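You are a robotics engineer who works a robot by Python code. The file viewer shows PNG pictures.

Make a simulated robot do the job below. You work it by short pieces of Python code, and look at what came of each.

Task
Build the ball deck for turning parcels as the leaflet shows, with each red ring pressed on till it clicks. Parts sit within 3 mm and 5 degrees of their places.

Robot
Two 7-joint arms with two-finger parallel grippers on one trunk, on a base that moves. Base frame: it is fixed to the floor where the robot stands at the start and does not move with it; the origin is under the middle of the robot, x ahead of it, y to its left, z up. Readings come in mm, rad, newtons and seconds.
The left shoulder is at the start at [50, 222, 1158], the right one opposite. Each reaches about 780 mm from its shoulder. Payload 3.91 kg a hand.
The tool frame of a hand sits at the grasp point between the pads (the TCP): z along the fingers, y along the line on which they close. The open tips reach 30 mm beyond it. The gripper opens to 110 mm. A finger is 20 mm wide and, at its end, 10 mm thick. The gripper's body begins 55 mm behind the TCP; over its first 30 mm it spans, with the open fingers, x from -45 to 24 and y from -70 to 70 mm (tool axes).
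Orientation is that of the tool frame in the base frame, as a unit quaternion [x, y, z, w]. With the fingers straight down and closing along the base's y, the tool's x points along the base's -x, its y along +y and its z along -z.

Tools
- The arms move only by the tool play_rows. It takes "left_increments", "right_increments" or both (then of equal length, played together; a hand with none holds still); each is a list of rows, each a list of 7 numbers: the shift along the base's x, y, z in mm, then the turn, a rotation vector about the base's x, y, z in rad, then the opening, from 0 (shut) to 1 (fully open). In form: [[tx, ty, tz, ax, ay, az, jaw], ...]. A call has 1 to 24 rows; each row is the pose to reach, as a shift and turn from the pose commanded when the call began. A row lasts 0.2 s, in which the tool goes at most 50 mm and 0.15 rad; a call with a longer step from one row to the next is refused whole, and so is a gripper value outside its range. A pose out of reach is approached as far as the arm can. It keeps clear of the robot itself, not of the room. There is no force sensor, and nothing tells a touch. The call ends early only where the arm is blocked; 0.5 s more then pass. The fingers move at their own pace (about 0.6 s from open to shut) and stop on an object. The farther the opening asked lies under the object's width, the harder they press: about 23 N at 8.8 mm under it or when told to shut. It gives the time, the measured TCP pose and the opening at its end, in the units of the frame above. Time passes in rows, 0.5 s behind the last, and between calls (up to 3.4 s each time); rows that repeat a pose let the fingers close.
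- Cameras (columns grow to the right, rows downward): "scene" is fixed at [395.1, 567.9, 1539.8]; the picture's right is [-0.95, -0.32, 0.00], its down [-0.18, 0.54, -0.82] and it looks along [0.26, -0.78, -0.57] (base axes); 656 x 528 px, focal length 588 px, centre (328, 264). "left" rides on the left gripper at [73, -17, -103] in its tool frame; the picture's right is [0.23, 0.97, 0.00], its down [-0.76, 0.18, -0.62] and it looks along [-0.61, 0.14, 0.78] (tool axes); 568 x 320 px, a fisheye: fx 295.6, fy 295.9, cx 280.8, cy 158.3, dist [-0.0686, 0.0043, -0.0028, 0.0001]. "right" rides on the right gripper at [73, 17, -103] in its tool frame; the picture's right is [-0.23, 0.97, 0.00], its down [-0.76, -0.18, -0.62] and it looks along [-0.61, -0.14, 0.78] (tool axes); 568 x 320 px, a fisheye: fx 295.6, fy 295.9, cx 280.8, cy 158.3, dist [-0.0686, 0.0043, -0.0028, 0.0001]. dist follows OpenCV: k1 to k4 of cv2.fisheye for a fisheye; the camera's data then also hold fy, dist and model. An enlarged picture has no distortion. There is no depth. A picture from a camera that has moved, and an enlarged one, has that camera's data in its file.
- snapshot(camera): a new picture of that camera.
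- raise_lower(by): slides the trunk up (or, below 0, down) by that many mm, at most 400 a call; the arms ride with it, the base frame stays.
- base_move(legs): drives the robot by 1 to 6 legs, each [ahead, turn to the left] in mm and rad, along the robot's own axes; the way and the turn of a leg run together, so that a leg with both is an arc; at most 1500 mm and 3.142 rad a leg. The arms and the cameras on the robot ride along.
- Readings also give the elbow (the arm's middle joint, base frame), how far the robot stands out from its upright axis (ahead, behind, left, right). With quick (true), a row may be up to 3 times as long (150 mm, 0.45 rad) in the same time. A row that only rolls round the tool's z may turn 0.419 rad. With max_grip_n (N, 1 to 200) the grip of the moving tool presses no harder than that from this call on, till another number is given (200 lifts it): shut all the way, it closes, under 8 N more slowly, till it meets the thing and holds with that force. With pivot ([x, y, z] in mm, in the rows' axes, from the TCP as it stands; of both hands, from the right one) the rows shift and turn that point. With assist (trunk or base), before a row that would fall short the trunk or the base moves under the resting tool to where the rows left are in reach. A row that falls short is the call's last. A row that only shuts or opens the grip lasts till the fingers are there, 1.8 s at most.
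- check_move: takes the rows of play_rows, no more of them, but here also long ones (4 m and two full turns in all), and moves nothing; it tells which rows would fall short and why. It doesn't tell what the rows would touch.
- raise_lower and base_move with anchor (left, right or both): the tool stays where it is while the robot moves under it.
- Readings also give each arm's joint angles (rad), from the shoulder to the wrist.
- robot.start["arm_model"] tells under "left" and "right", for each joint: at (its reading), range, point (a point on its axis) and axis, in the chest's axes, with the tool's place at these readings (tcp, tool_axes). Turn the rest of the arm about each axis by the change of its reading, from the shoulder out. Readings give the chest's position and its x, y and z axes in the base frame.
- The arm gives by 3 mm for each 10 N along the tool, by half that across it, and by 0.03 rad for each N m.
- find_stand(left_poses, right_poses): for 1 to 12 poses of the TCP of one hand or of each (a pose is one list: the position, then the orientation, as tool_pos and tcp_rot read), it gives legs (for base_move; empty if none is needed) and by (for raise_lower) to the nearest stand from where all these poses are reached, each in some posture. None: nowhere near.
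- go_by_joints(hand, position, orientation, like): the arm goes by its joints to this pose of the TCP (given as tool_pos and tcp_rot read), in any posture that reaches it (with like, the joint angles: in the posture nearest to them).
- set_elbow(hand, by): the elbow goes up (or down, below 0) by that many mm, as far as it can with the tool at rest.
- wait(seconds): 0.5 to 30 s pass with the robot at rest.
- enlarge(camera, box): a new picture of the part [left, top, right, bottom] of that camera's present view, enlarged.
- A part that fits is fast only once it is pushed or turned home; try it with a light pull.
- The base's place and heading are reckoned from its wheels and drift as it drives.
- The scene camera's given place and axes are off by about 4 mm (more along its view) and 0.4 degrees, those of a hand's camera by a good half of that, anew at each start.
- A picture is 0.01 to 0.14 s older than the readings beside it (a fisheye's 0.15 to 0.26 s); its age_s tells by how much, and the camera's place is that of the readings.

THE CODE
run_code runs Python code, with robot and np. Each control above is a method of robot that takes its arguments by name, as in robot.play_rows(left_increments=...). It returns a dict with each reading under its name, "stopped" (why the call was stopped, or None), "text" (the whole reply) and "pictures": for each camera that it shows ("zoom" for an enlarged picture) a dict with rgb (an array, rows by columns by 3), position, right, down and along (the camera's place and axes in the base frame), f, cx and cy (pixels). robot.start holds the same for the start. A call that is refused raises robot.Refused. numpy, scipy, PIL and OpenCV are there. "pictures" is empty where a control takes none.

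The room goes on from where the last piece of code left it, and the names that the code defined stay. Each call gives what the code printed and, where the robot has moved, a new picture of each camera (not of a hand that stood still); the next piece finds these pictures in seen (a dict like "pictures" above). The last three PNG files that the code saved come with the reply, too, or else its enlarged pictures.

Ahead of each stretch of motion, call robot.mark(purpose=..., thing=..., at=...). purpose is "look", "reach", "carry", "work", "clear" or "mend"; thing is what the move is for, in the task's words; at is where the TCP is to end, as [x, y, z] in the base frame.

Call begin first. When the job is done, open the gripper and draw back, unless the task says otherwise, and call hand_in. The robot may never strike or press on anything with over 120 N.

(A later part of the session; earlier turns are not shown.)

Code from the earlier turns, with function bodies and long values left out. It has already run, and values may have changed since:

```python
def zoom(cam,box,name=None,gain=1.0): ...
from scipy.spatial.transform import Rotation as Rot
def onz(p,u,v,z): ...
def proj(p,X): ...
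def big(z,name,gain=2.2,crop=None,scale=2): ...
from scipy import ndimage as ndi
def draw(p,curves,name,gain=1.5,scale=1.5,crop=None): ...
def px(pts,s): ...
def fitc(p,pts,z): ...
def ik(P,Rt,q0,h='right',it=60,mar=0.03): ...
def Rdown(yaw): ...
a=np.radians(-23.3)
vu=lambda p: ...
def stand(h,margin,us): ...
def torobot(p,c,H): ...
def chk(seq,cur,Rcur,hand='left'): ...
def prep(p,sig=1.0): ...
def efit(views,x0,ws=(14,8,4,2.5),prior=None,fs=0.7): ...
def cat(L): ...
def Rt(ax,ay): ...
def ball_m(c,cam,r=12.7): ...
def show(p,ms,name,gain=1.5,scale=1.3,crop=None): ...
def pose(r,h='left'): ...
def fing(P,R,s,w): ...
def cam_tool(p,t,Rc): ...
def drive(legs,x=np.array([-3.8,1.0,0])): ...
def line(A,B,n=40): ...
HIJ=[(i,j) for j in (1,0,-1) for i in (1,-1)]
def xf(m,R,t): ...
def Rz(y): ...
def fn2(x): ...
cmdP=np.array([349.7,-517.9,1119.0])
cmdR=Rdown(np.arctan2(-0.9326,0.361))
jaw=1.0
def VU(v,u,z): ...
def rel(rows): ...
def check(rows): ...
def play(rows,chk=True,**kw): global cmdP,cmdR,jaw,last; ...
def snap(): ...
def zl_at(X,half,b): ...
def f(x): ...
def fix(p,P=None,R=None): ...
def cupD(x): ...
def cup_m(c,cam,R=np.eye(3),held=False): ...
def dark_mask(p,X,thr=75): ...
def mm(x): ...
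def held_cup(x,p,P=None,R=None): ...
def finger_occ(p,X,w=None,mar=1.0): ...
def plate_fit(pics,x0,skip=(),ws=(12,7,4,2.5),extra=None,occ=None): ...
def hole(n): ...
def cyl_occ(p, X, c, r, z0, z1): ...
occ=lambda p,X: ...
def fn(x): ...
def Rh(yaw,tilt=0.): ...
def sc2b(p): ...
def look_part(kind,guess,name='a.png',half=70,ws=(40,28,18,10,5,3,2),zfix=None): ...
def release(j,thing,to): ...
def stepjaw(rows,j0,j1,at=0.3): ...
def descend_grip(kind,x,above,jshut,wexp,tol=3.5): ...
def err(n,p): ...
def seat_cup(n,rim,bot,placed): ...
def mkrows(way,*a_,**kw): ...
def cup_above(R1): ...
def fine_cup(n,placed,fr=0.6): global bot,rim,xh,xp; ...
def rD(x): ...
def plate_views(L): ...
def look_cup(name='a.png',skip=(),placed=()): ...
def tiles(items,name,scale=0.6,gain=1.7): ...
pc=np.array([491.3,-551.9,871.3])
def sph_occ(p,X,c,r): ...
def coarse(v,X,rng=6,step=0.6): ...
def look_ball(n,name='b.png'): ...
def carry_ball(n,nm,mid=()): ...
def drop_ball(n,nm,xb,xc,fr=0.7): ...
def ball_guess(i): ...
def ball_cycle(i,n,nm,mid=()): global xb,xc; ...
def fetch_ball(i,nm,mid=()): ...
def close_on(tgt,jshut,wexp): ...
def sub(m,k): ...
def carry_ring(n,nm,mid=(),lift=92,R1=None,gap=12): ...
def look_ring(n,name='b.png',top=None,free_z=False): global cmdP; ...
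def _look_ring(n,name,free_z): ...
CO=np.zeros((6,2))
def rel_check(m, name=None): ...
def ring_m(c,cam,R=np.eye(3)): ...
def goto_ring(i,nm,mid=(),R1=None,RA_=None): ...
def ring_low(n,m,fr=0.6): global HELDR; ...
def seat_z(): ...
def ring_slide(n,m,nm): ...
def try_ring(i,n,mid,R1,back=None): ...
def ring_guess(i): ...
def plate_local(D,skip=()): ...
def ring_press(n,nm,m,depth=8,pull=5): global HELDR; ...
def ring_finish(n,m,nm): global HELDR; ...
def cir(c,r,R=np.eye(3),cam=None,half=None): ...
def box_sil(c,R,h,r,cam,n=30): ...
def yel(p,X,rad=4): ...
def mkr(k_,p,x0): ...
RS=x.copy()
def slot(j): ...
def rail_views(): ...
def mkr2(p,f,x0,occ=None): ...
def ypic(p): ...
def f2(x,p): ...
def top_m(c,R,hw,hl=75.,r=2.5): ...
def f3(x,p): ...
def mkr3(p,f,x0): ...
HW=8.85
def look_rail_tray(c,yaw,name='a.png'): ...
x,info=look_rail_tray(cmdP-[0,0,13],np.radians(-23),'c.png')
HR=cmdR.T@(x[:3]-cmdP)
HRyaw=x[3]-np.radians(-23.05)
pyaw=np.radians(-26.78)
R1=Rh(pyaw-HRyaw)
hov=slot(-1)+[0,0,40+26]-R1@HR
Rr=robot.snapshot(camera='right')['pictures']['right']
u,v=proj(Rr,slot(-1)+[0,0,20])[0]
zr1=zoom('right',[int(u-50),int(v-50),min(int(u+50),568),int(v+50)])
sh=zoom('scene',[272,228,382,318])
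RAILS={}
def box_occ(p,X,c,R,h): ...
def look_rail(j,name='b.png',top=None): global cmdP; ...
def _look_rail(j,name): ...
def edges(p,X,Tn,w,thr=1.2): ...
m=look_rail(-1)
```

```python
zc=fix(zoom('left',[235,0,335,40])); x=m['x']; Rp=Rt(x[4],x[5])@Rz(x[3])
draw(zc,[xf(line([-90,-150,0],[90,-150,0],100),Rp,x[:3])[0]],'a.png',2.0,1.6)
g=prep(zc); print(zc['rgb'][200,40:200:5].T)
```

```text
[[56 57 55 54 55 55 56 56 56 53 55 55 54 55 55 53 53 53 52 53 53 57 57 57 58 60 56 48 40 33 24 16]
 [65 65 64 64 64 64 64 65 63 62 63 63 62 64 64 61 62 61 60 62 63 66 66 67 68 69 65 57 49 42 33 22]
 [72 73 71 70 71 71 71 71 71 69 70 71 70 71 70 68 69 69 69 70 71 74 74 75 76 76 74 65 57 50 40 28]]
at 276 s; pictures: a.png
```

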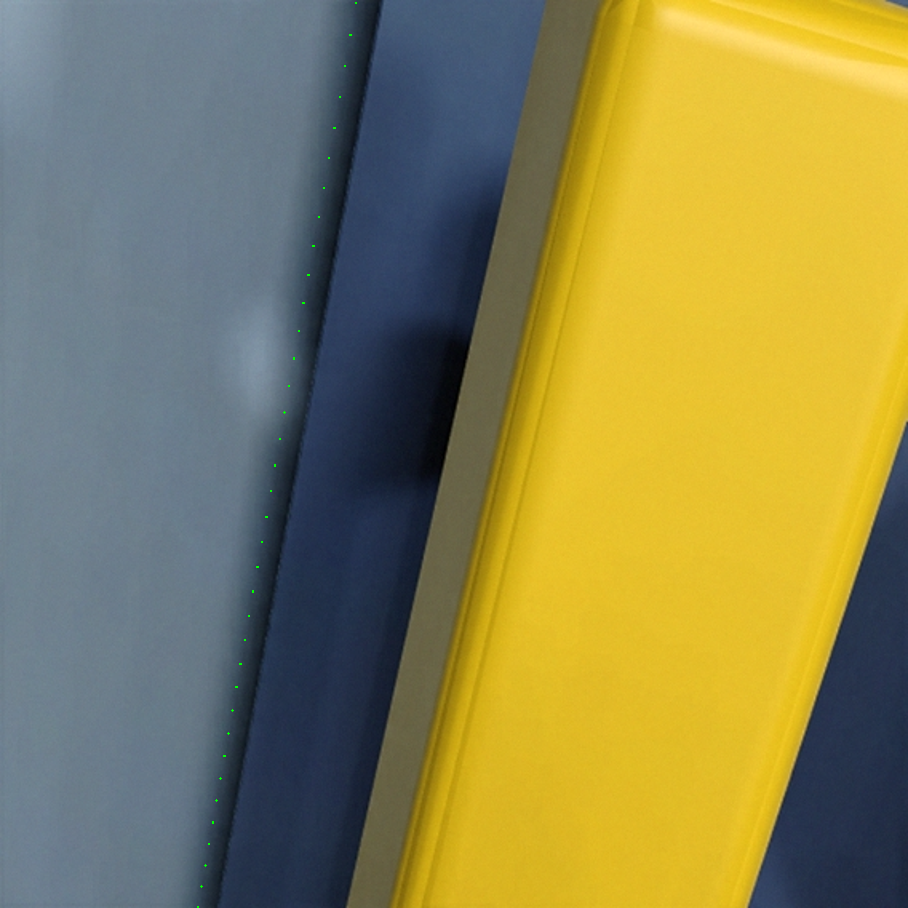

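```python
def bpic(p):
    q=dict(p); im=ndi.gaussian_filter(p['rgb'].astype(float),(0.9,0.9,0)); y=np.clip((im[...,2]-im[...,1])/(im[...,1]+im[...,2]+25),0.04,0.15)*900
    q['_g']=np.stack([y,y,y],-1)*0.6; return q
def _look_rail(j,name):
    L=fix(snap()); rc=cmdP+cmdR@HR
    Pz=[fix(zoom('left',b)) for b in ([150,0,420,190],[200,0,440,60])]
    W=[fix(zoom('left',b)) for b in ([60,0,500,200],[300,0,568,230] if j<0 else [0,0,270,230])]+Pz
    f=lambda x,p: top_m(x[:3],Rz(x[3])@Rot.from_euler('y',x[4]).as_matrix(),HW)
    x=np.r_[rc,pyaw,0]; V1=[mkr3(ypic(p),f,x) for p in Pz]
    xr,i1=efit(V1,x,ws=(14,8,4,2.5),prior=lambda y:np.r_[(y[2]-rc[2])/0.5,y[4]/0.005])
    Rr_=Rz(xr[3])@Rot.from_euler('y',xr[4]).as_matrix()
    def occ(p,X,own=None):
        o=finger_occ(p,X,mar=2)|box_occ(p,X,xr[:3]-[0,0,20],Rr_,[76.5,10.3,21])
        for jj in RAILS:
            if jj!=j: o|=box_occ(p,X,slot(jj)+[0,0,20],Rz(pyaw),[77,11,21])
        for k_ in range(6):
            if k_!=own: h=hole(k_); o|=cyl_occ(p,X,h,26,pc[2]+2,pc[2]+4)|cyl_occ(p,X,h,24.5,pc[2]+4,pc[2]+22)
        return o
    hv,hu=90,150
    PH=cat([sub(cir([i*50,jj*133,0],5.48),2) for i in (1,-1) for jj in (1,-1)])
    PE=cat([line([hv,-hu,0],[hv,hu,0],100),line([-hv,-hu,0],[-hv,hu,0],160),line([-hv,hu,0],[hv,hu,0],120),line([-hv,-hu,0],[hv,-hu,0],120)])
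    def model(x,p,edge):
        Rl=Rt(x[4],x[5]); Rp=Rl@Rz(x[3]); z=Rl[:,2]
        if edge: return [xf(PE,Rp,x[:3])]
        parts=[xf(PH,Rp,x[:3])]
        for k_,(i,jj) in enumerate(HIJ):
            c=x[:3]+Rp@np.array([i*42+x[6+2*k_],jj*75+x[7+2*k_],20.2]); parts.append(sub(cat([cir(c,22.56,Rl),cir(c-16.2*z,24,Rl,p['position'],(.2,1.1))]),2))
        return parts
    def mk(p,x0,edge):
        mask=np.concatenate([m[2]&~occ(p,m[0],None if i==0 else i-1) for i,m in enumerate(model(x0,p,edge))])
        def fn(x):
            m=cat(model(x,p,edge)); return m[0],m[1],mask
        return (bpic(p) if edge else p,fn)
    x=np.r_[pc,pyaw,-.003,-.006,CO.ravel()]
    pri=lambda x:np.r_[(x[6:18]-CO.ravel())/0.2,(x[4:6]-[-.003,-.006])/0.003]
    x,i2=efit([mk(p,x,e) for p in W[:1] for e in (0,1)],x,ws=(8,5,3),prior=pri)
    x,i2=efit([mk(p,x,e) for p in W[:2] for e in (0,1)],x,ws=(6,3),prior=pri)
    V=[mk(p,x,e) for p in W for e in (0,1)]; x,i2=efit(V,x,ws=(5,3,2.2),prior=pri)
    Rp=Rt(x[4],x[5])@Rz(x[3])
    yv=cmdR[:,1]; xv=Rr_[:,0]; zv=np.cross(xv,yv); zv/=np.linalg.norm(zv)
    pins=[Rp.T@(xr[:3]+s*50*xv-52*zv-x[:3])-[s*50,j*133,0] for s in (1,-1)]; top=Rp.T@(xr[:3]-x[:3])
    print('rail in tool',cmdR.T@(xr[:3]-cmdP),'yaw',round(np.degrees(xr[3]),2),'pitch',round(np.degrees(xr[4]),2),i1,'| plate',x[:3],np.degrees(x[3:6]),i2)
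    print(' pin offsets far',pins[0][:2],'near',pins[1][:2],'rail top above plate %.2f'%top[2],'dyaw %.2f'%np.degrees(xr[3]-x[3]),'ring offsets',x[6:].round(1))
    tiles([(W[1],[V[2][1](x),V[3][1](x)]),(W[3],[V[6][1](x),V[7][1](x),V1[1][1](xr)])],name,1.0,1.6)
    return dict(e=-np.r_[((pins[0]+pins[1])/2)[:2],0],dyaw=x[3]-xr[3],top=top[2],x=x,xr=xr,ok=min(i1['inl'],i2['inl'])>0.8)
m=look_rail(-1)
```

```text
rail in tool [-0.25  0.13 12.53] yaw -26.87 pitch 0.01 {'n': 205, 'inl': 0.97, 'med': 0.12} | plate [ 491.55 -552.55  871.22] [-26.52  -0.31  -0.32] {'n': 2032, 'inl': 0.92, 'med': 0.2}
 pin offsets far [-1.08  0.09] near [-1.07  0.68] rail top above plate 65.79 dyaw -0.34 ring offsets [ 0.2  1.6 -0.5  0.1  0.7  1.3 -0.8  0.9 -0.6  0.   0.3 -0.2]
at 276 s; pictures: b.png
```

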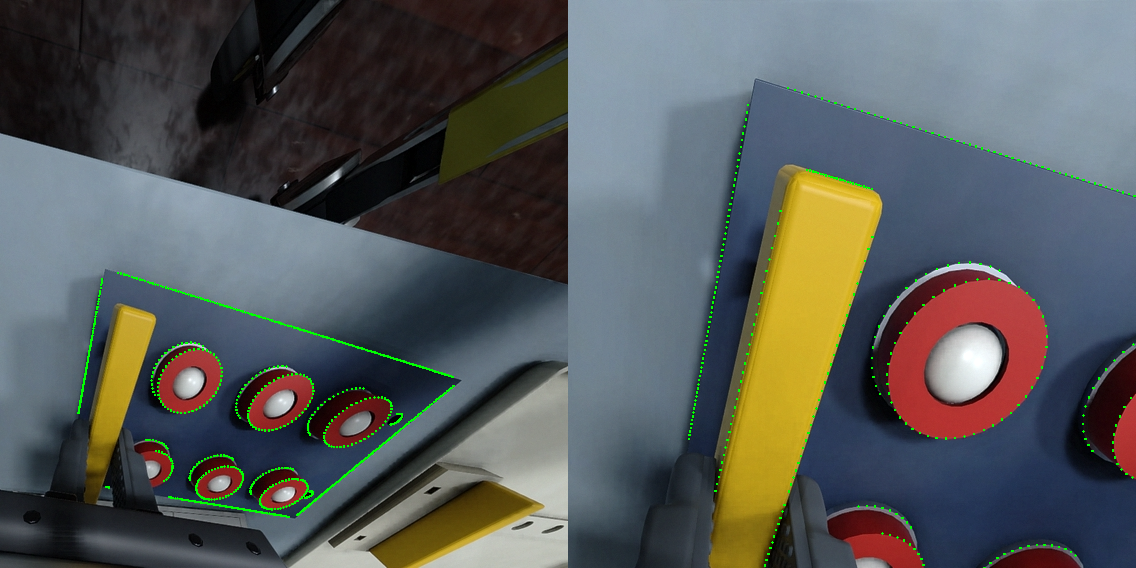

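```python
def right_check(z,j,top,name='a.png',mask=None):
    rings=[n for n in range(6)]
    def pm(x):
        Rl=Rt(x[4],x[5]); Rp=Rl@Rz(x[3]); parts=[xf(cir([-50,j*133,0],5.48),Rp,x[:3])] if top>55 else []
        for k_,(i,jj) in enumerate(HIJ):
            c=x[:3]+Rp@np.array([i*42+CO[k_,0],jj*75+CO[k_,1],20.2]); parts+= [cir(c,22.56,Rl),cir(c-4*0,12.12,Rl,z['position'],(.3,1.1)),cir(c-16.2*Rl[:,2],22.56,Rl,z['position'],(.3,1.1))]
        return cat(parts)
    x0=np.r_[pc,pyaw,0,0]; q=pm(x0); x0[:3]+=coarse(z,q[0][q[2]],10,0.7)
    x,info=efit([(z,pm)],x0,ws=(10,6,3,2),prior=lambda y:np.r_[y[4:6]/0.005,(y[3]-pyaw)/0.005])
    Rp=Rt(x[4],x[5])@Rz(x[3]); zy=ypic(z)
    def rm(y): return box_sil(x[:3]+Rp@np.array([y[0],j*133+y[1],y[3]-20]),Rp@Rz(y[2]),[75,9,20],2.5,z['position'])
    y0=np.array([0,0,0,top]); q=rm(y0); ok=q[2]&~finger_occ(z,q[0],mar=2)
    y,i2=efit([(zy,lambda y:(rm(y)[0],rm(y)[1],ok))],y0,ws=(10,6,3,2),prior=lambda y:(y[3]-top)/0.3)
    print('right cam: plate',x[:3],info,'rail dv,du',y[:2],'dyaw',np.degrees(y[2]),'top',y[3],i2); q=rm(y); show(z,[pm(x),(q[0],q[1],ok)],name,2,1.5)
right_check(zr1,-1,65.8)
```

```text
right cam: plate [ 492.41 -549.99  875.43] {'n': 763, 'inl': 0.98, 'med': 0.3} rail dv,du [8.1  1.26] dyaw -0.36229686660698013 top 61.68115025319354 {'n': 114, 'inl': 0.94, 'med': 0.25}
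at 276 s; pictures: a.png
```

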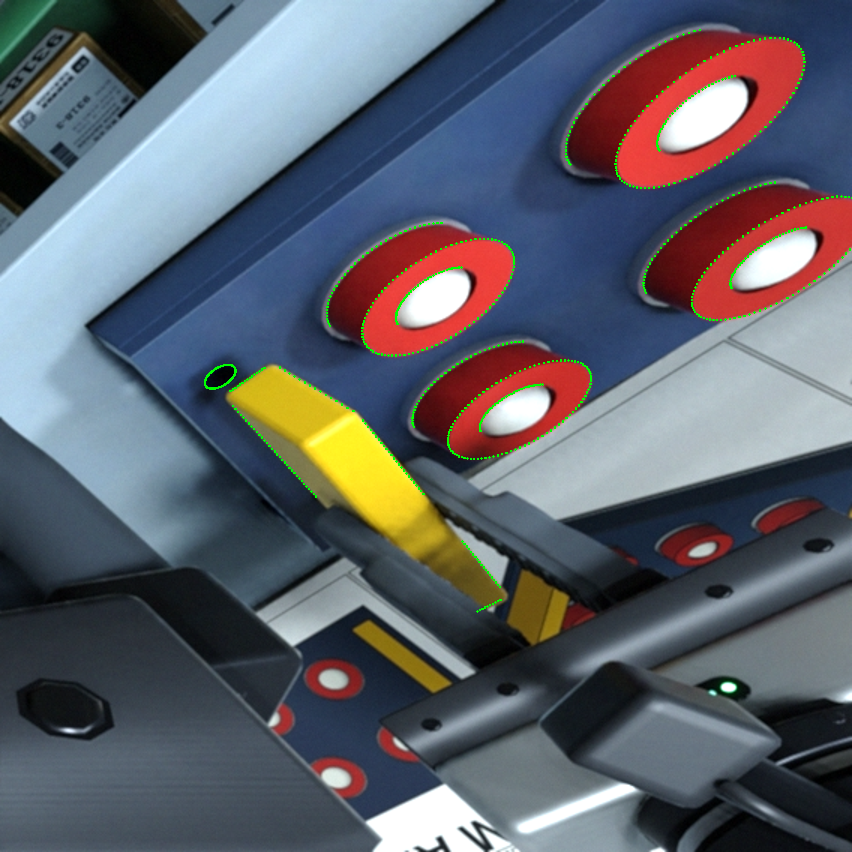

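```python
d=Rz(pyaw)@np.array([0.85,-0.45,0]); R1=Rz(np.radians(0.34))@cmdR
play(mkrows([cmdP+d+[0,0,-8]],R1,vmax=8,acc=4,soft=1.6,rf=(0,.7)))
m=look_rail(-1)
```

```text
t 277.0 cmd [ 431.57 -671.44  941.85] read-cmd [ 1.33 -0.96 -0.15] [-0.09  0.14 -0.18] grip 17.5 elbow [516.8, -397.3, 1119.8] q [ 1.45  0.1  -1.38  0.83  1.37 -1.62  1.46] chest [174.0, -155.5, 1151.5]
rail in tool [-0.26  0.14 12.53] yaw -26.51 pitch 0.0 {'n': 198, 'inl': 0.96, 'med': 0.11} | plate [ 490.92 -552.1   871.24] [-26.7   -0.24  -0.34] {'n': 1965, 'inl': 0.91, 'med': 0.2}
 pin offsets far [0.9  0.03] near [ 0.9  -0.31] rail top above plate 57.94 dyaw 0.19 ring offsets [ 0.2  1.7 -0.4  0.2  0.7  1.4 -0.8  0.8 -0.6  0.1  0.3 -0.1]
at 277 s; pictures: scene, left, b.png
```

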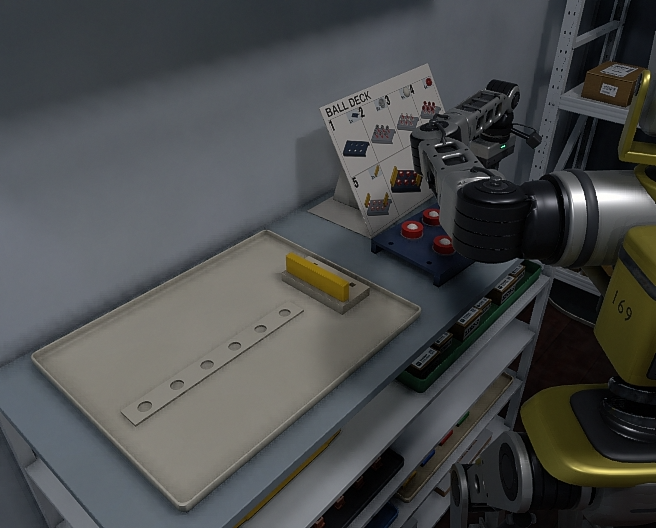

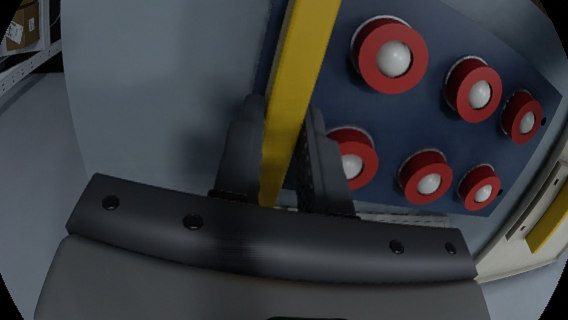

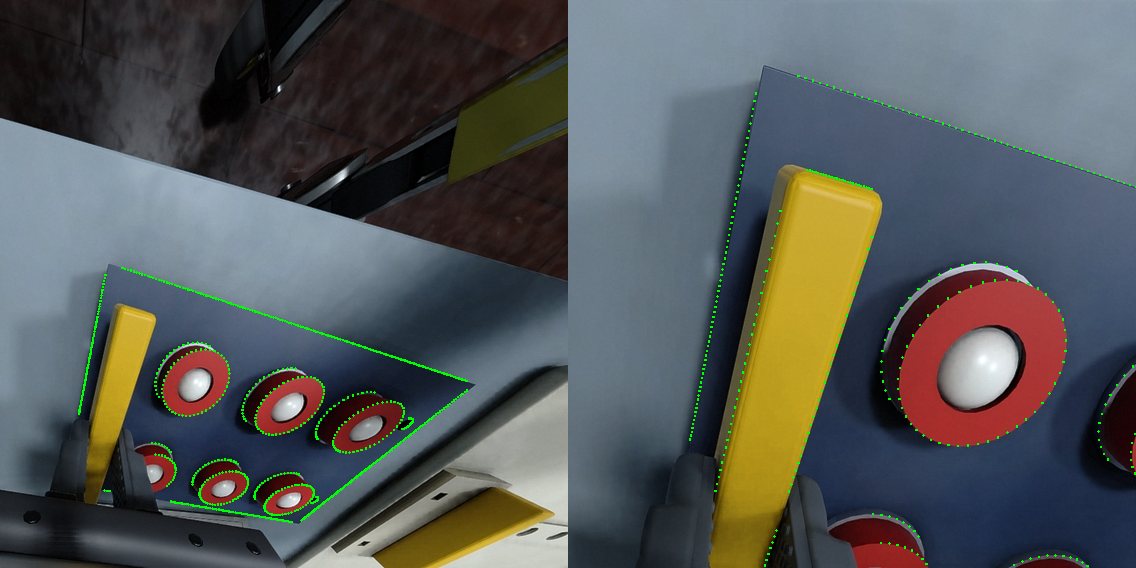

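```python
d=Rz(pyaw)@np.array([-0.65,0.05,0]); R1=Rz(np.radians(-0.1))@cmdR
play([(cmdP+d+[0,0,-1],R1,jaw)]+mkrows([cmdP+d+[0,0,-11]],P=cmdP+d+[0,0,-1],R0=R1,vmax=4,acc=3,soft=2.5),chk=False)
m=look_rail(-1)
```

```text
t 278.3 cmd [ 431.02 -671.1   930.85] read-cmd [ 1.68 -1.5  -1.75] [-0.09  0.14 -0.08] grip 17.5 elbow [513.2, -396.9, 1114.2] q [ 1.43  0.1  -1.38  0.84  1.35 -1.6   1.47] chest [174.0, -155.5, 1151.5]
rail in tool [-0.26  0.2  12.71] yaw -26.59 pitch -0.01 {'n': 200, 'inl': 0.95, 'med': 0.1} | plate [ 491.41 -553.32  873.01] [-26.78  -0.38  -0.35] {'n': 1670, 'inl': 0.91, 'med': 0.19}
 pin offsets far [-0.65  1.02] near [-0.65  0.7 ] rail top above plate 44.71 dyaw 0.18 ring offsets [ 0.   1.4 -0.5  0.1  0.6  1.1 -0.8  0.7 -0.8 -0.1  0.2 -0.3]
at 278 s; pictures: scene, left, b.png
```

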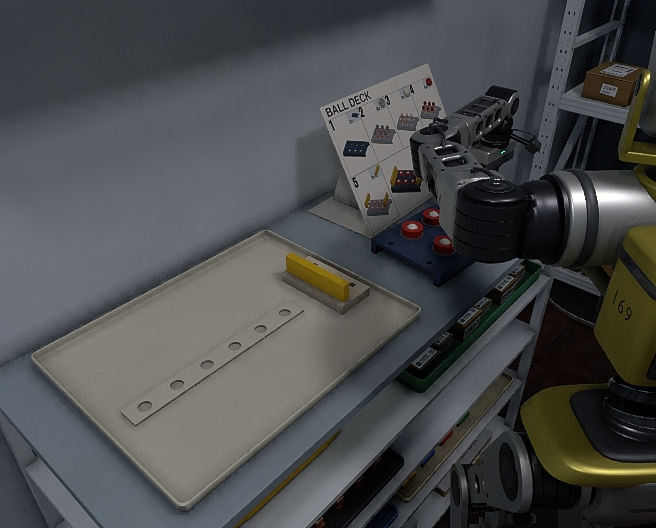

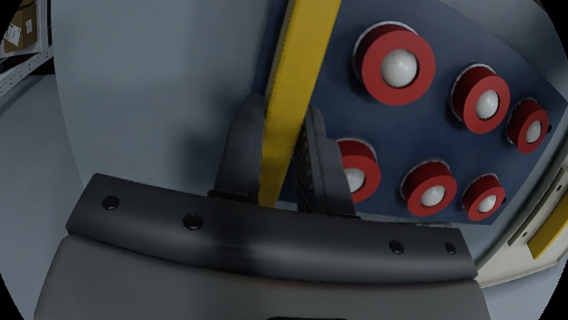

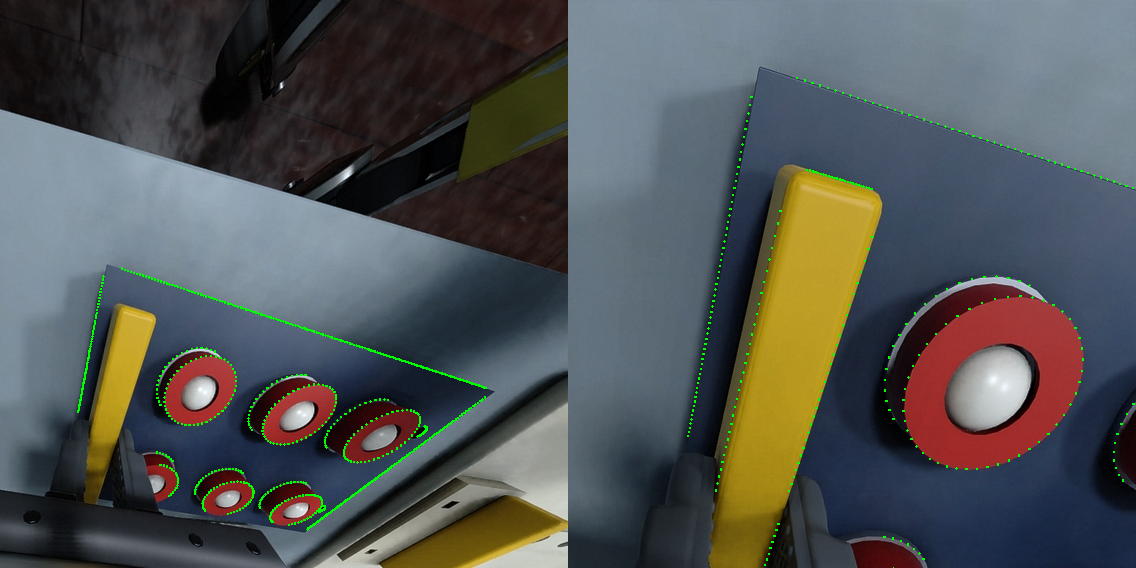

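```python
d=Rz(pyaw)@np.array([0.3,-0.45,0]); t=np.r_[(cmdP+d)[:2],923.9-8]
robot.mark(purpose='work',thing='press the first yellow rail home',at=[*map(float,t[:2]),923.9])
play(mkrows([t],vmax=4.5,acc=3,soft=2.5),chk=False)
m=look_rail(-1,top=40)
zr2=zoom('right',[456,70,566,180]); big(zr2,'a.png',2,scale=1.5)
```

```text
t 279.4 cmd [ 431.08 -671.64  915.9 ] read-cmd [-0.68 -0.26  6.8 ] [-0.11  0.03 -0.08] grip 17.5 elbow [513.6, -393.9, 1109.1] q [ 1.42  0.09 -1.39  0.82  1.34 -1.59  1.46] chest [172.7, -154.8, 1151.7]
rail in tool [-0.27  0.21 12.75] yaw -26.58 pitch -0.02 {'n': 201, 'inl': 0.96, 'med': 0.1} | plate [ 491.9  -553.05  873.24] [-26.8   -0.25  -0.28] {'n': 1587, 'inl': 0.89, 'med': 0.21}
 pin offsets far [-0.62  0.16] near [-0.62 -0.23] rail top above plate 37.62 dyaw 0.22 ring offsets [-0.1  1.5 -0.5  0.2  0.7  1.1 -0.8  0.8 -0.8 -0.1  0.2 -0.3]
at 279 s; pictures: scene, left, b.png, a.png
```

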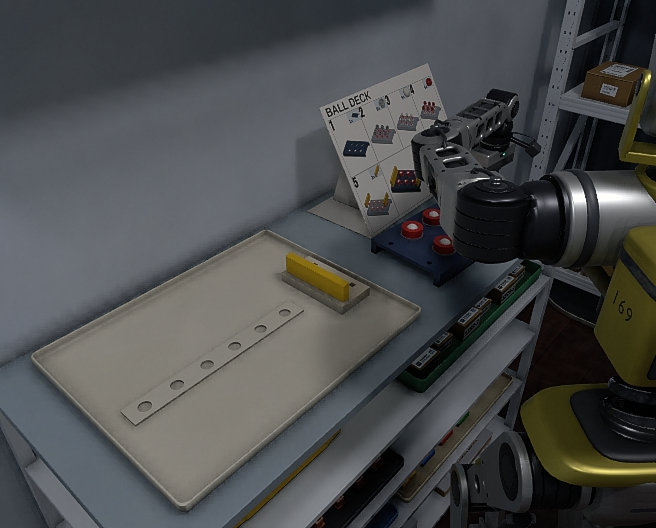

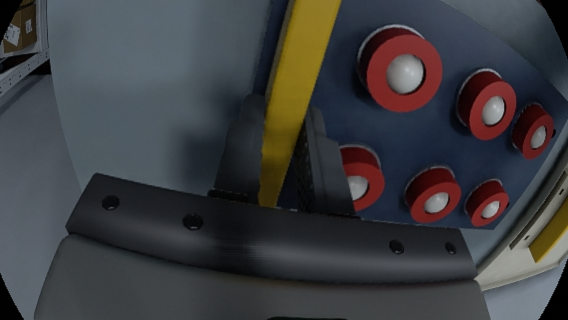

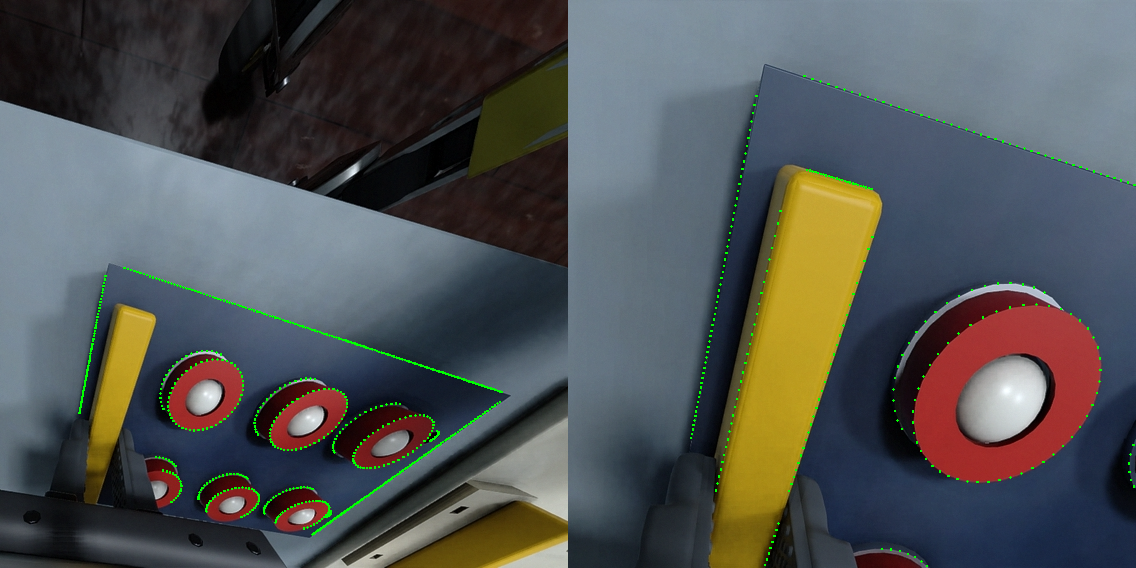

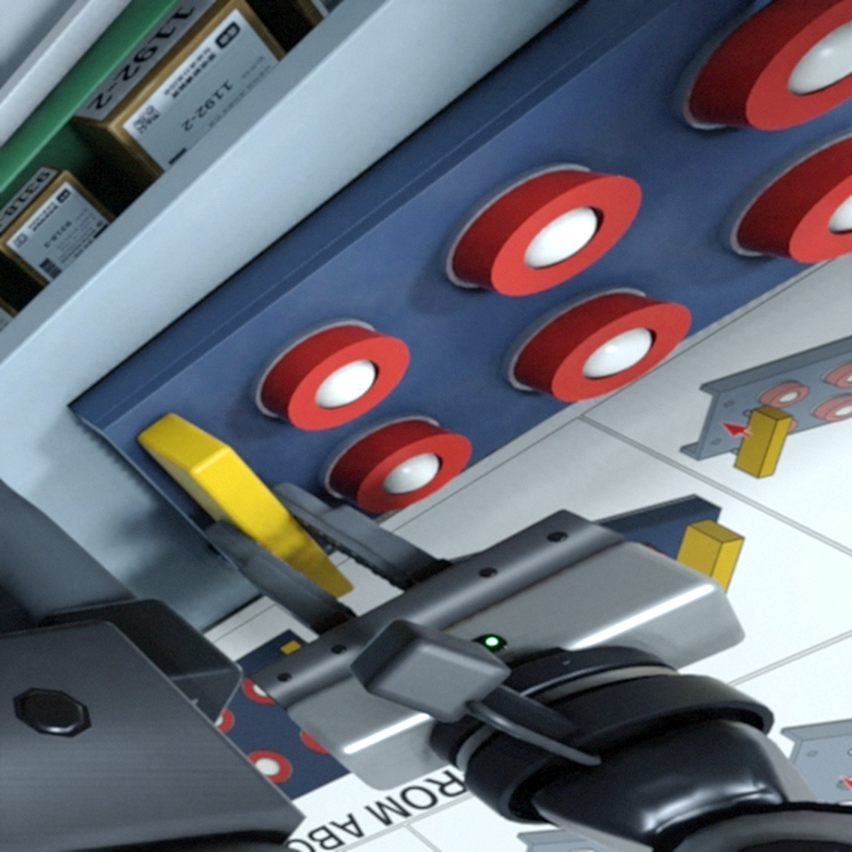

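```python
CO=m['x'][6:].reshape(6,2)*0.5+CO*0.5
robot.mark(purpose='clear',thing='first yellow rail',at=[*map(float,cmdP[:2]),922.0])
p_=np.r_[cmdP[:2],922.0]
play([(np.r_[cmdP[:2],920.0],cmdR,0.0),(p_,cmdR,0.0),(p_,cmdR,0.29)],chk=False)
RAILS[-1]=True
rA=np.array([697.4,-279.7,902.0]); g=rA+[0,0,14]; hov=g+[0,0,32]; R1=Rh(np.radians(-23.05))
robot.mark(purpose='reach',thing='second yellow rail',at=g.tolist())
play(mkrows([cmdP+[0,0,52],VU(700,-150,972),hov+[0,0,24],hov],R1,rf=(.3,.8)))
x,info=look_rail_tray(rA,np.radians(-23))
sd=zoom('scene',[360,180,490,295]); big(sd,'b.png',2,scale=1.3)
zr3=zoom('right',[456,20,566,170]); big(zr3,'c.png',2,scale=1.5)
```

```text
t 280.3 cmd [ 431.08 -671.64  922.  ] read-cmd [0.82 0.64 0.3 ] [-0.11  0.03 -0.08] grip 32.2 elbow [513.3, -395.5, 1112.5] q [ 1.42  0.09 -1.39  0.83  1.34 -1.59  1.46] chest [172.8, -156.3, 1151.0]
t 284.0 cmd [ 697.4 -279.7  948. ] read-cmd [-0.5 -1.7 -0.4] [-0.02 -0.11  0.09] grip 32.2 elbow [668.8, 5.1, 1161.1] q [ 1.21  1.72 -1.29  2.05  1.58 -1.48  1.14] chest [173.4, -155.9, 1150.0]
rail [ 698.99 -279.76  901.85] -23.243721746214415 {'n': 295, 'inl': 0.96, 'med': 0.09} tool [-1.49  0.57 46.15]
at 284 s; pictures: scene, left, a.png, b.png, c.png
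```

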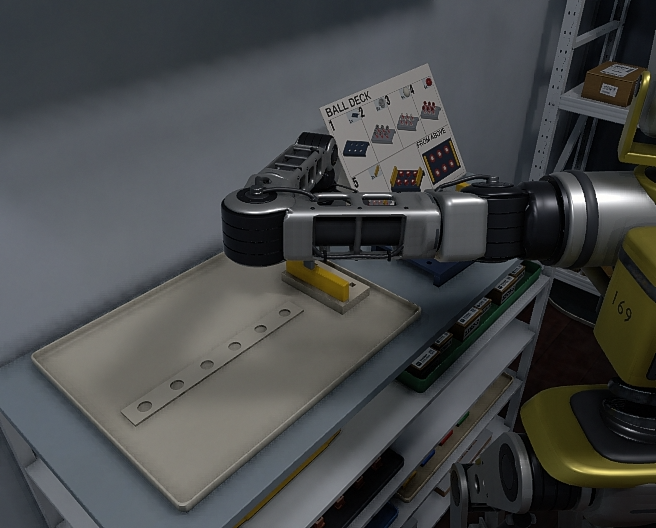

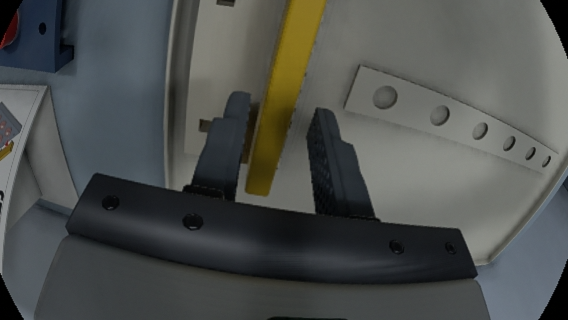

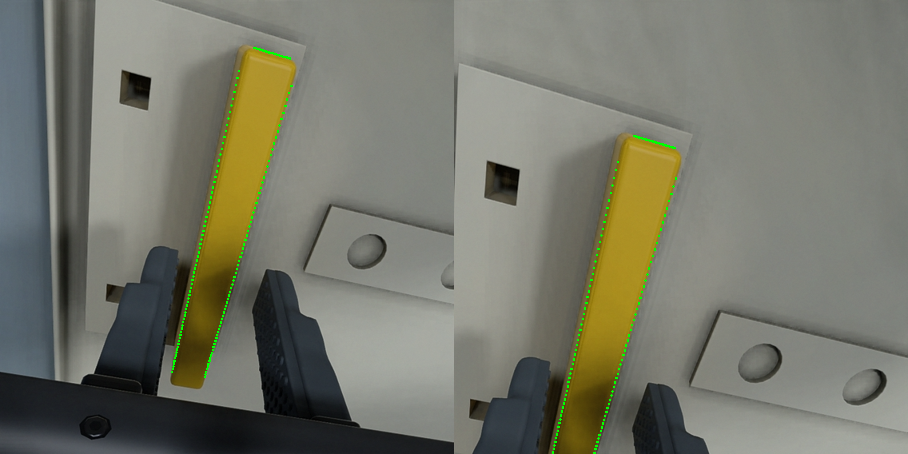

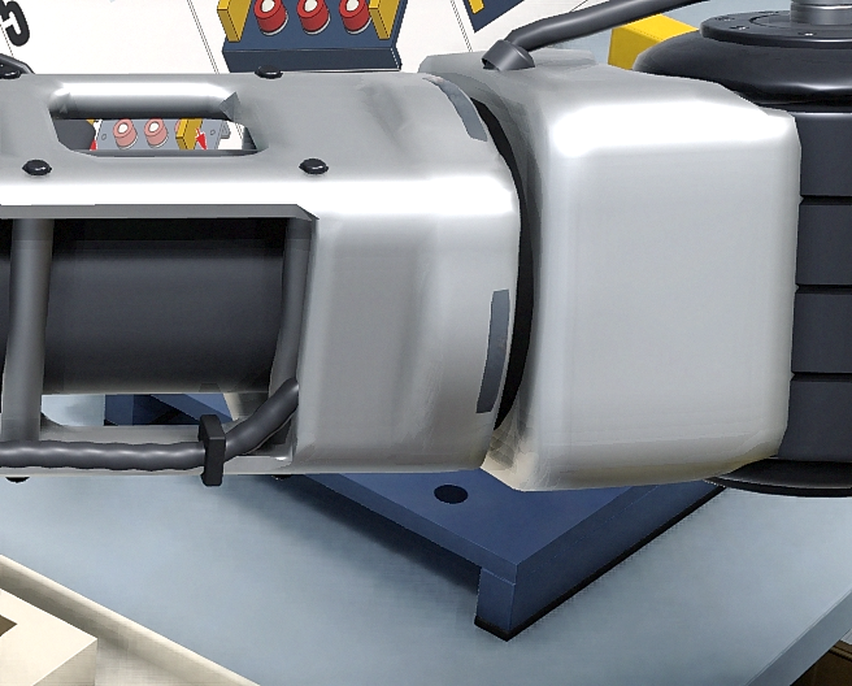

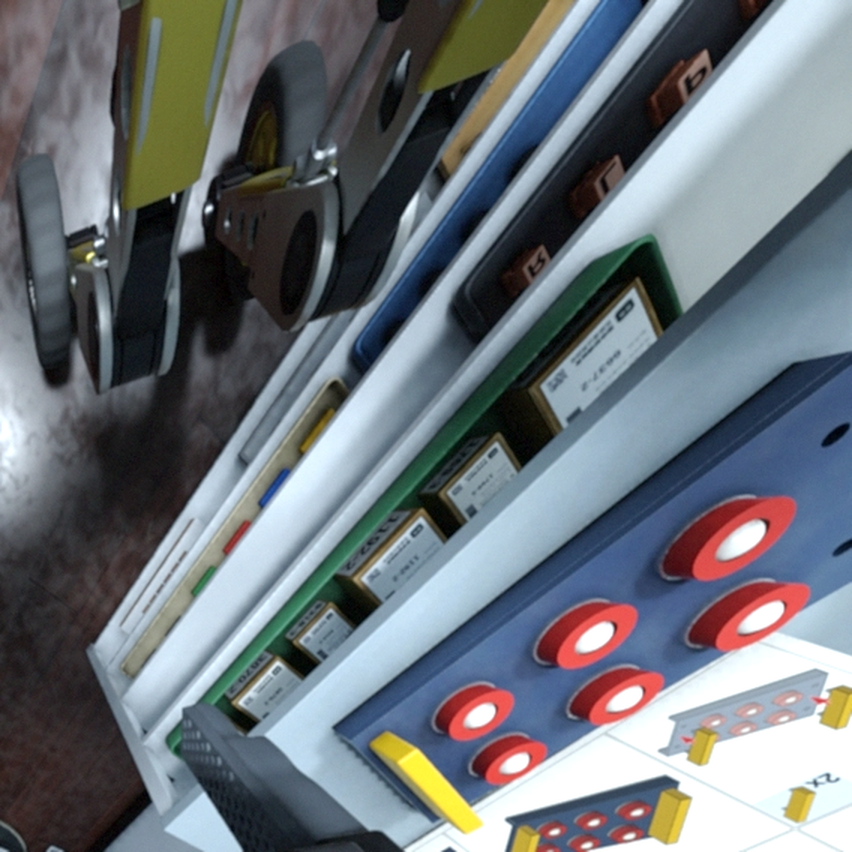

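```python
tgt=np.array([698.4,-279.7,916.0]); R1=Rh(np.radians(-23.1))
play(mkrows([tgt+[0,0,20],tgt],R1,vmax=14,acc=7,rad=8,soft=2.0,rf=(0,.5)))
x,info=look_rail_tray(tgt-[0,0,13],np.radians(-23))
e=cmdR.T@(x[:3]+[0,0,14]-cmdP)
assert info['inl']>0.75 and np.abs(e).max()<3.5
close_on(np.r_[x[:2],916.0],0.0,16.5)
x,info=look_rail_tray(cmdP-[0,0,13],np.radians(-23),'a.png')
HR=cmdR.T@(x[:3]-cmdP); HRyaw=x[3]-np.radians(-23.1); print(HR,np.degrees(HRyaw))
pyaw=np.radians(-26.68); R1=Rh(pyaw+np.radians(0.12))
pc=np.array([491.2,-552.4,871.5]); hov=slot(1)+[0,0,38+26]-R1@HR
robot.mark(purpose='carry',thing='second yellow rail into its holes',at=(hov-[0,0,26]).tolist())
play(mkrows([cmdP+[0,0,66],hov+[0,0,36],hov],R1,rf=(.3,.7),rad=30))
m=look_rail(1)
ss_=zoom('scene',[360,190,470,290]); big(ss_,'c.png',2,scale=1.3)
```

```text
t 285.3 cmd [ 698.4 -279.7  916. ] read-cmd [ 1.8 -1.6 -0.2] [-0.02 -0.11  0.14] grip 32.2 elbow [670.4, -1.4, 1163.4] q [ 1.15  1.7  -1.35  2.03  1.53 -1.38  1.14] chest [173.4, -155.8, 1150.0]
rail [ 697.44 -278.61  901.73] -23.24323047485137 {'n': 238, 'inl': 0.95, 'med': 0.08} tool [ 1.32  0.63 14.27]
t 285.9 cmd [ 698.4 -279.7  916. ] read-cmd [ 1.7 -1.5 -0.2] [-0.02 -0.11  0.14] grip 17.2 elbow [670.4, -1.4, 1163.4] q [ 1.15  1.7  -1.35  2.03  1.53 -1.38  1.14] chest [173.4, -155.9, 1150.0]
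rail [ 697.46 -279.25  903.22] -23.240971988064942 {'n': 205, 'inl': 0.98, 'med': 0.08} tool [ 1.04  0.04 12.78]
[ 1.04  0.04 12.78] -0.14097198806494196
t 288.2 cmd [ 551.83 -434.07  948.28] read-cmd [-1.23 -2.13 -0.98] [ 0.05  0.22 -0.04] grip 17.2 elbow [688.3, -182.3, 1110.4] q [ 1.27  1.04 -1.26  2.    1.45 -1.67  1.67] chest [174.4, -154.5, 1153.0]
rail in tool [ 1.05 -2.76  0.1 ] yaw -26.72 pitch 0.09 {'n': 184, 'inl': 0.98, 'med': 0.07} | plate [ 494.18 -551.14  869.09] [-26.86   0.14  -0.34] {'n': 1352, 'inl': 0.92, 'med': 0.19}
 pin offsets far [-2.47 -5.02] near [-2.47 -5.26] rail top above plate 78.47 dyaw 0.14 ring offsets [-0.6 -0.2 -0.8 -0.7  0.8 -0.2 -1.1  0.3  0.1 -1.9  0.1 -0.9]
at 288 s; pictures: scene, left, a.png, b.png, c.png
```

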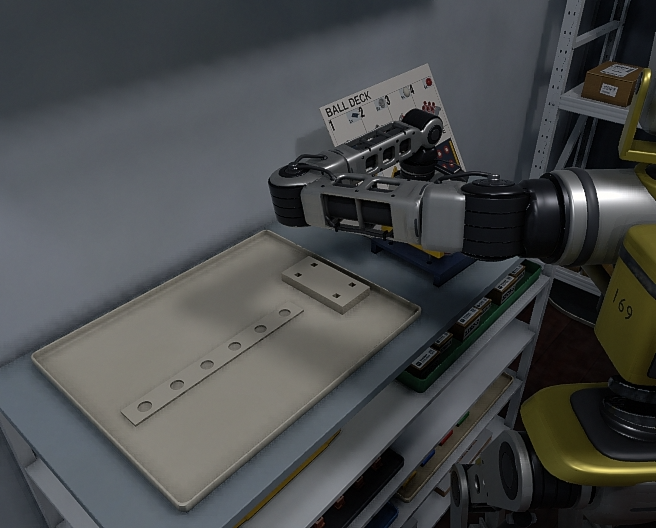

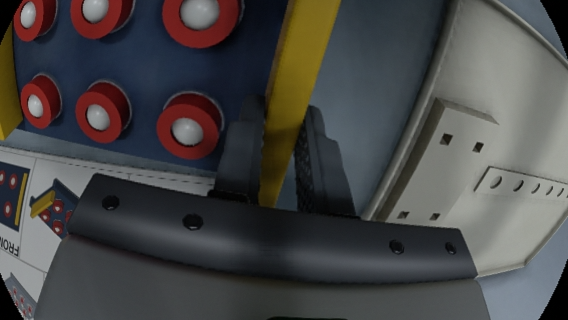

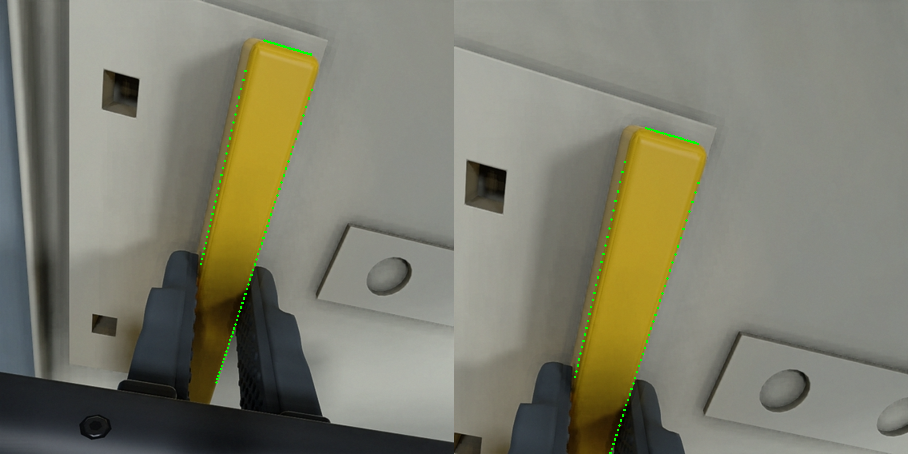

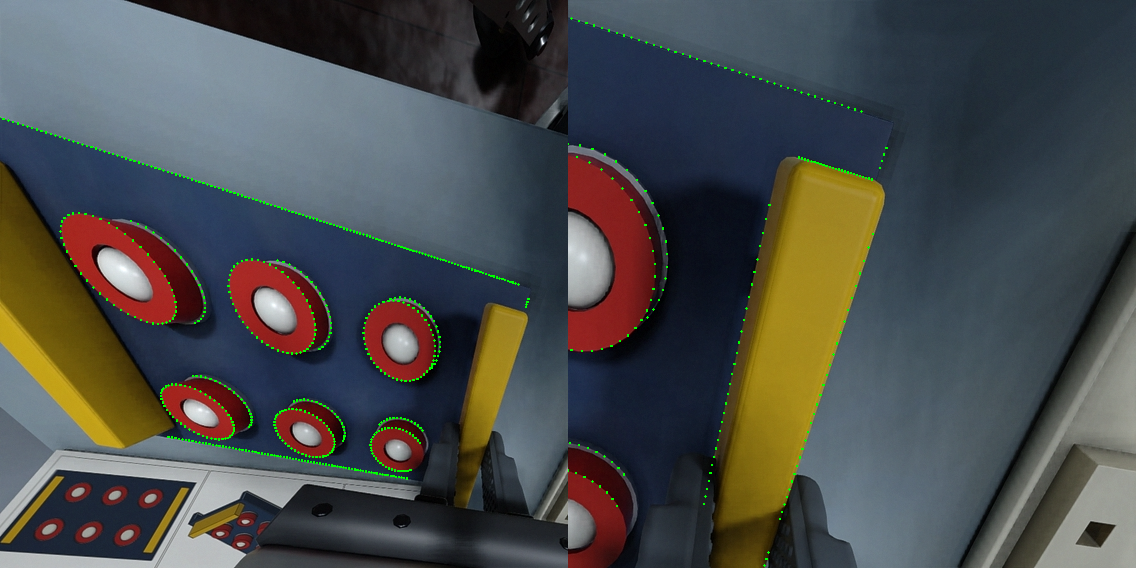

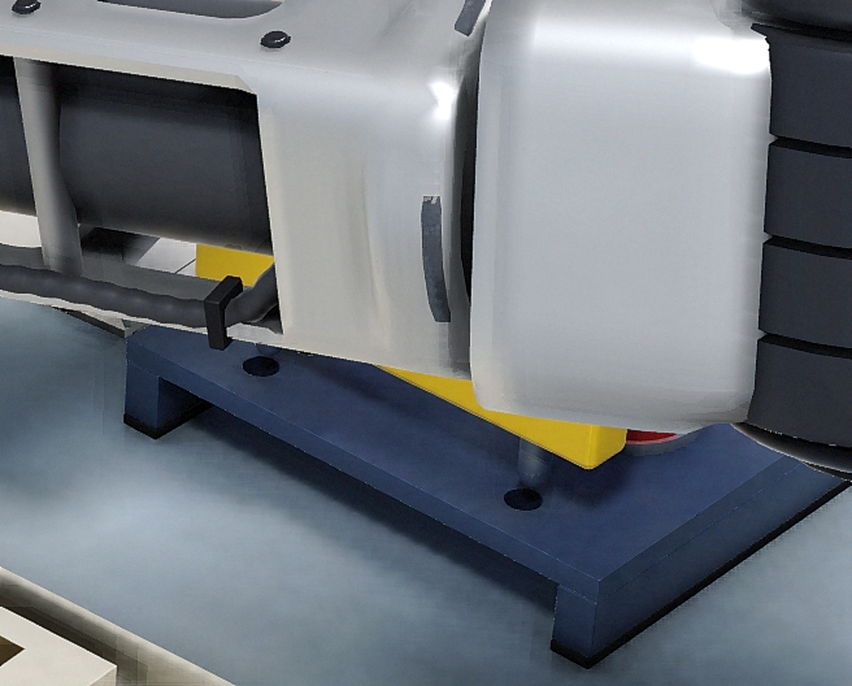

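```python
_top_m=top_m
def top_m(c,R,hw,hl=75.,r=2.5):
    m=_top_m(c,R,hw,hl,r); ok=m[2].copy(); ok[70:140]=False; return m[0],m[1],ok
m=look_rail(1)
sp=zoom('scene',[395,232,460,285]); big(sp,'c.png',3,scale=1.5)
```

```text
rail in tool [ 1.03  0.1  12.78] yaw -26.77 pitch -0.0 {'n': 142, 'inl': 1.0, 'med': 0.05} | plate [ 494.18 -551.15  869.09] [-26.86   0.15  -0.34] {'n': 1352, 'inl': 0.92, 'med': 0.19}
 pin offsets far [-2.44 -2.26] near [-2.44 -2.41] rail top above plate 65.77 dyaw 0.09 ring offsets [-0.6 -0.2 -0.8 -0.7  0.8 -0.2 -1.1  0.3  0.1 -1.9  0.1 -0.9]
at 288 s; pictures: b.png, c.png
```

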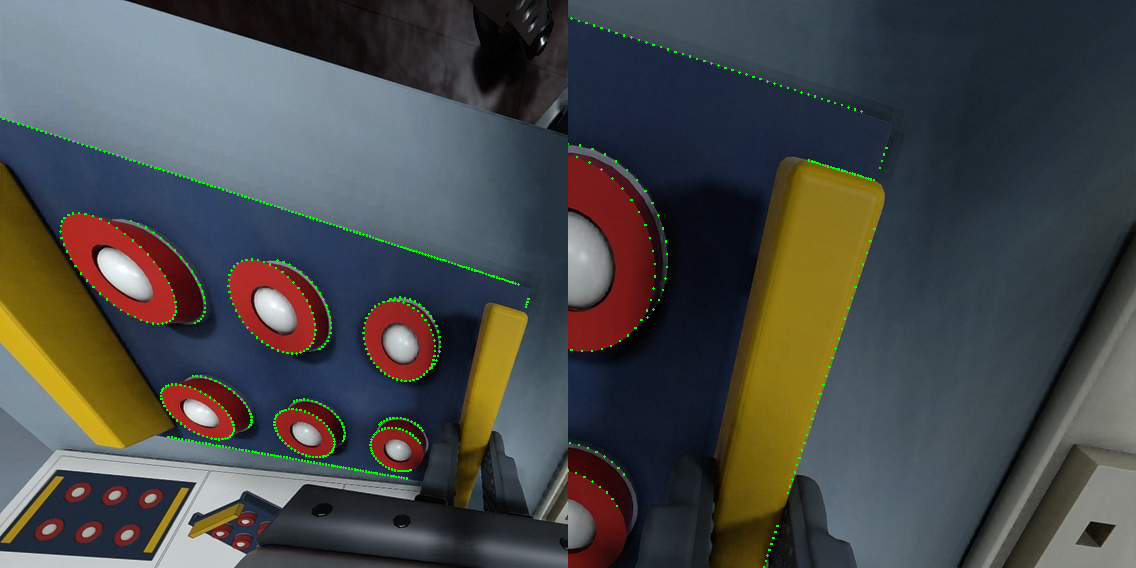

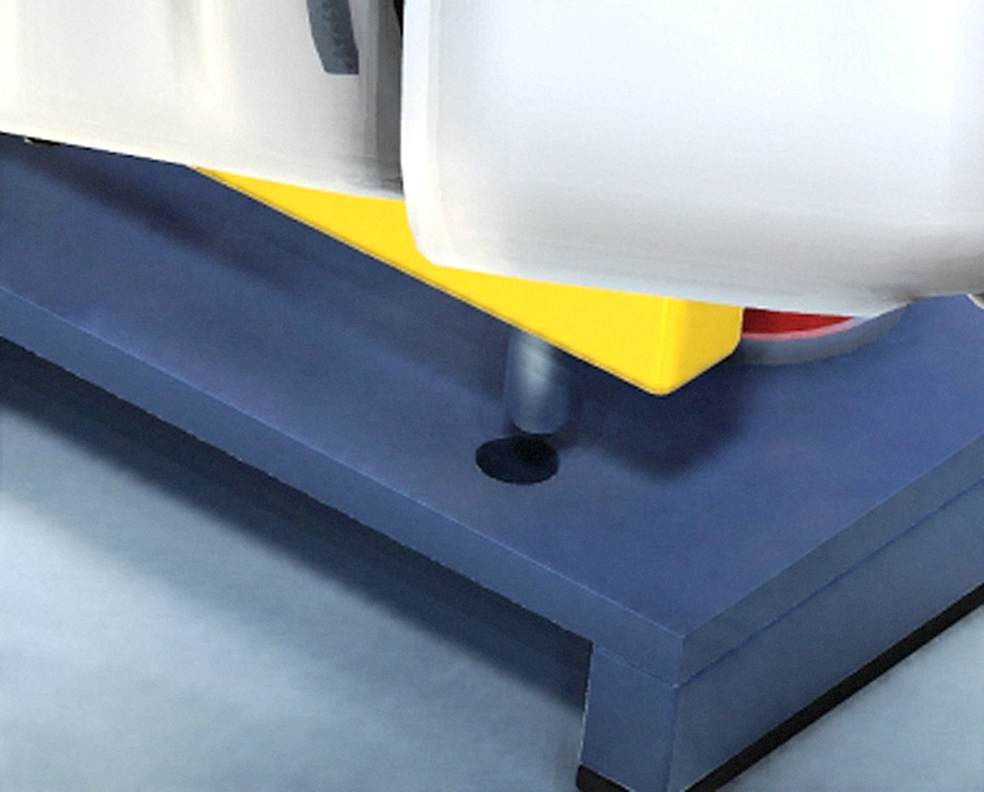

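```python
d=Rz(pyaw)@np.array([1.8,1.7,0])
play(mkrows([cmdP+d+[0,0,-3]],vmax=8,acc=4,soft=1.6))
m=look_rail(1)
sp=zoom('scene',[410,245,445,275]); big(sp,'c.png',3,scale=1.3)
```

```text
t 289.0 cmd [ 554.2  -433.35  945.28] read-cmd [-0.8  -1.45 -1.18] [ 0.05  0.22 -0.04] grip 17.2 elbow [689.3, -178.4, 1109.5] q [ 1.26  1.05 -1.26  2.    1.45 -1.66  1.66] chest [174.4, -154.5, 1153.0]
rail in tool [ 1.03  0.1  12.78] yaw -26.76 pitch -0.0 {'n': 142, 'inl': 1.0, 'med': 0.05} | plate [ 492.79 -552.47  871.25] [-26.79   0.21  -0.29] {'n': 1347, 'inl': 0.92, 'med': 0.19}
 pin offsets far [0.12 1.19] near [0.12 1.13] rail top above plate 60.51 dyaw 0.03 ring offsets [-0.7 -0.1 -0.8 -0.7  0.8 -0.2 -1.1  0.3  0.1 -1.9  0.  -0.9]
at 289 s; pictures: scene, left, b.png, c.png
```

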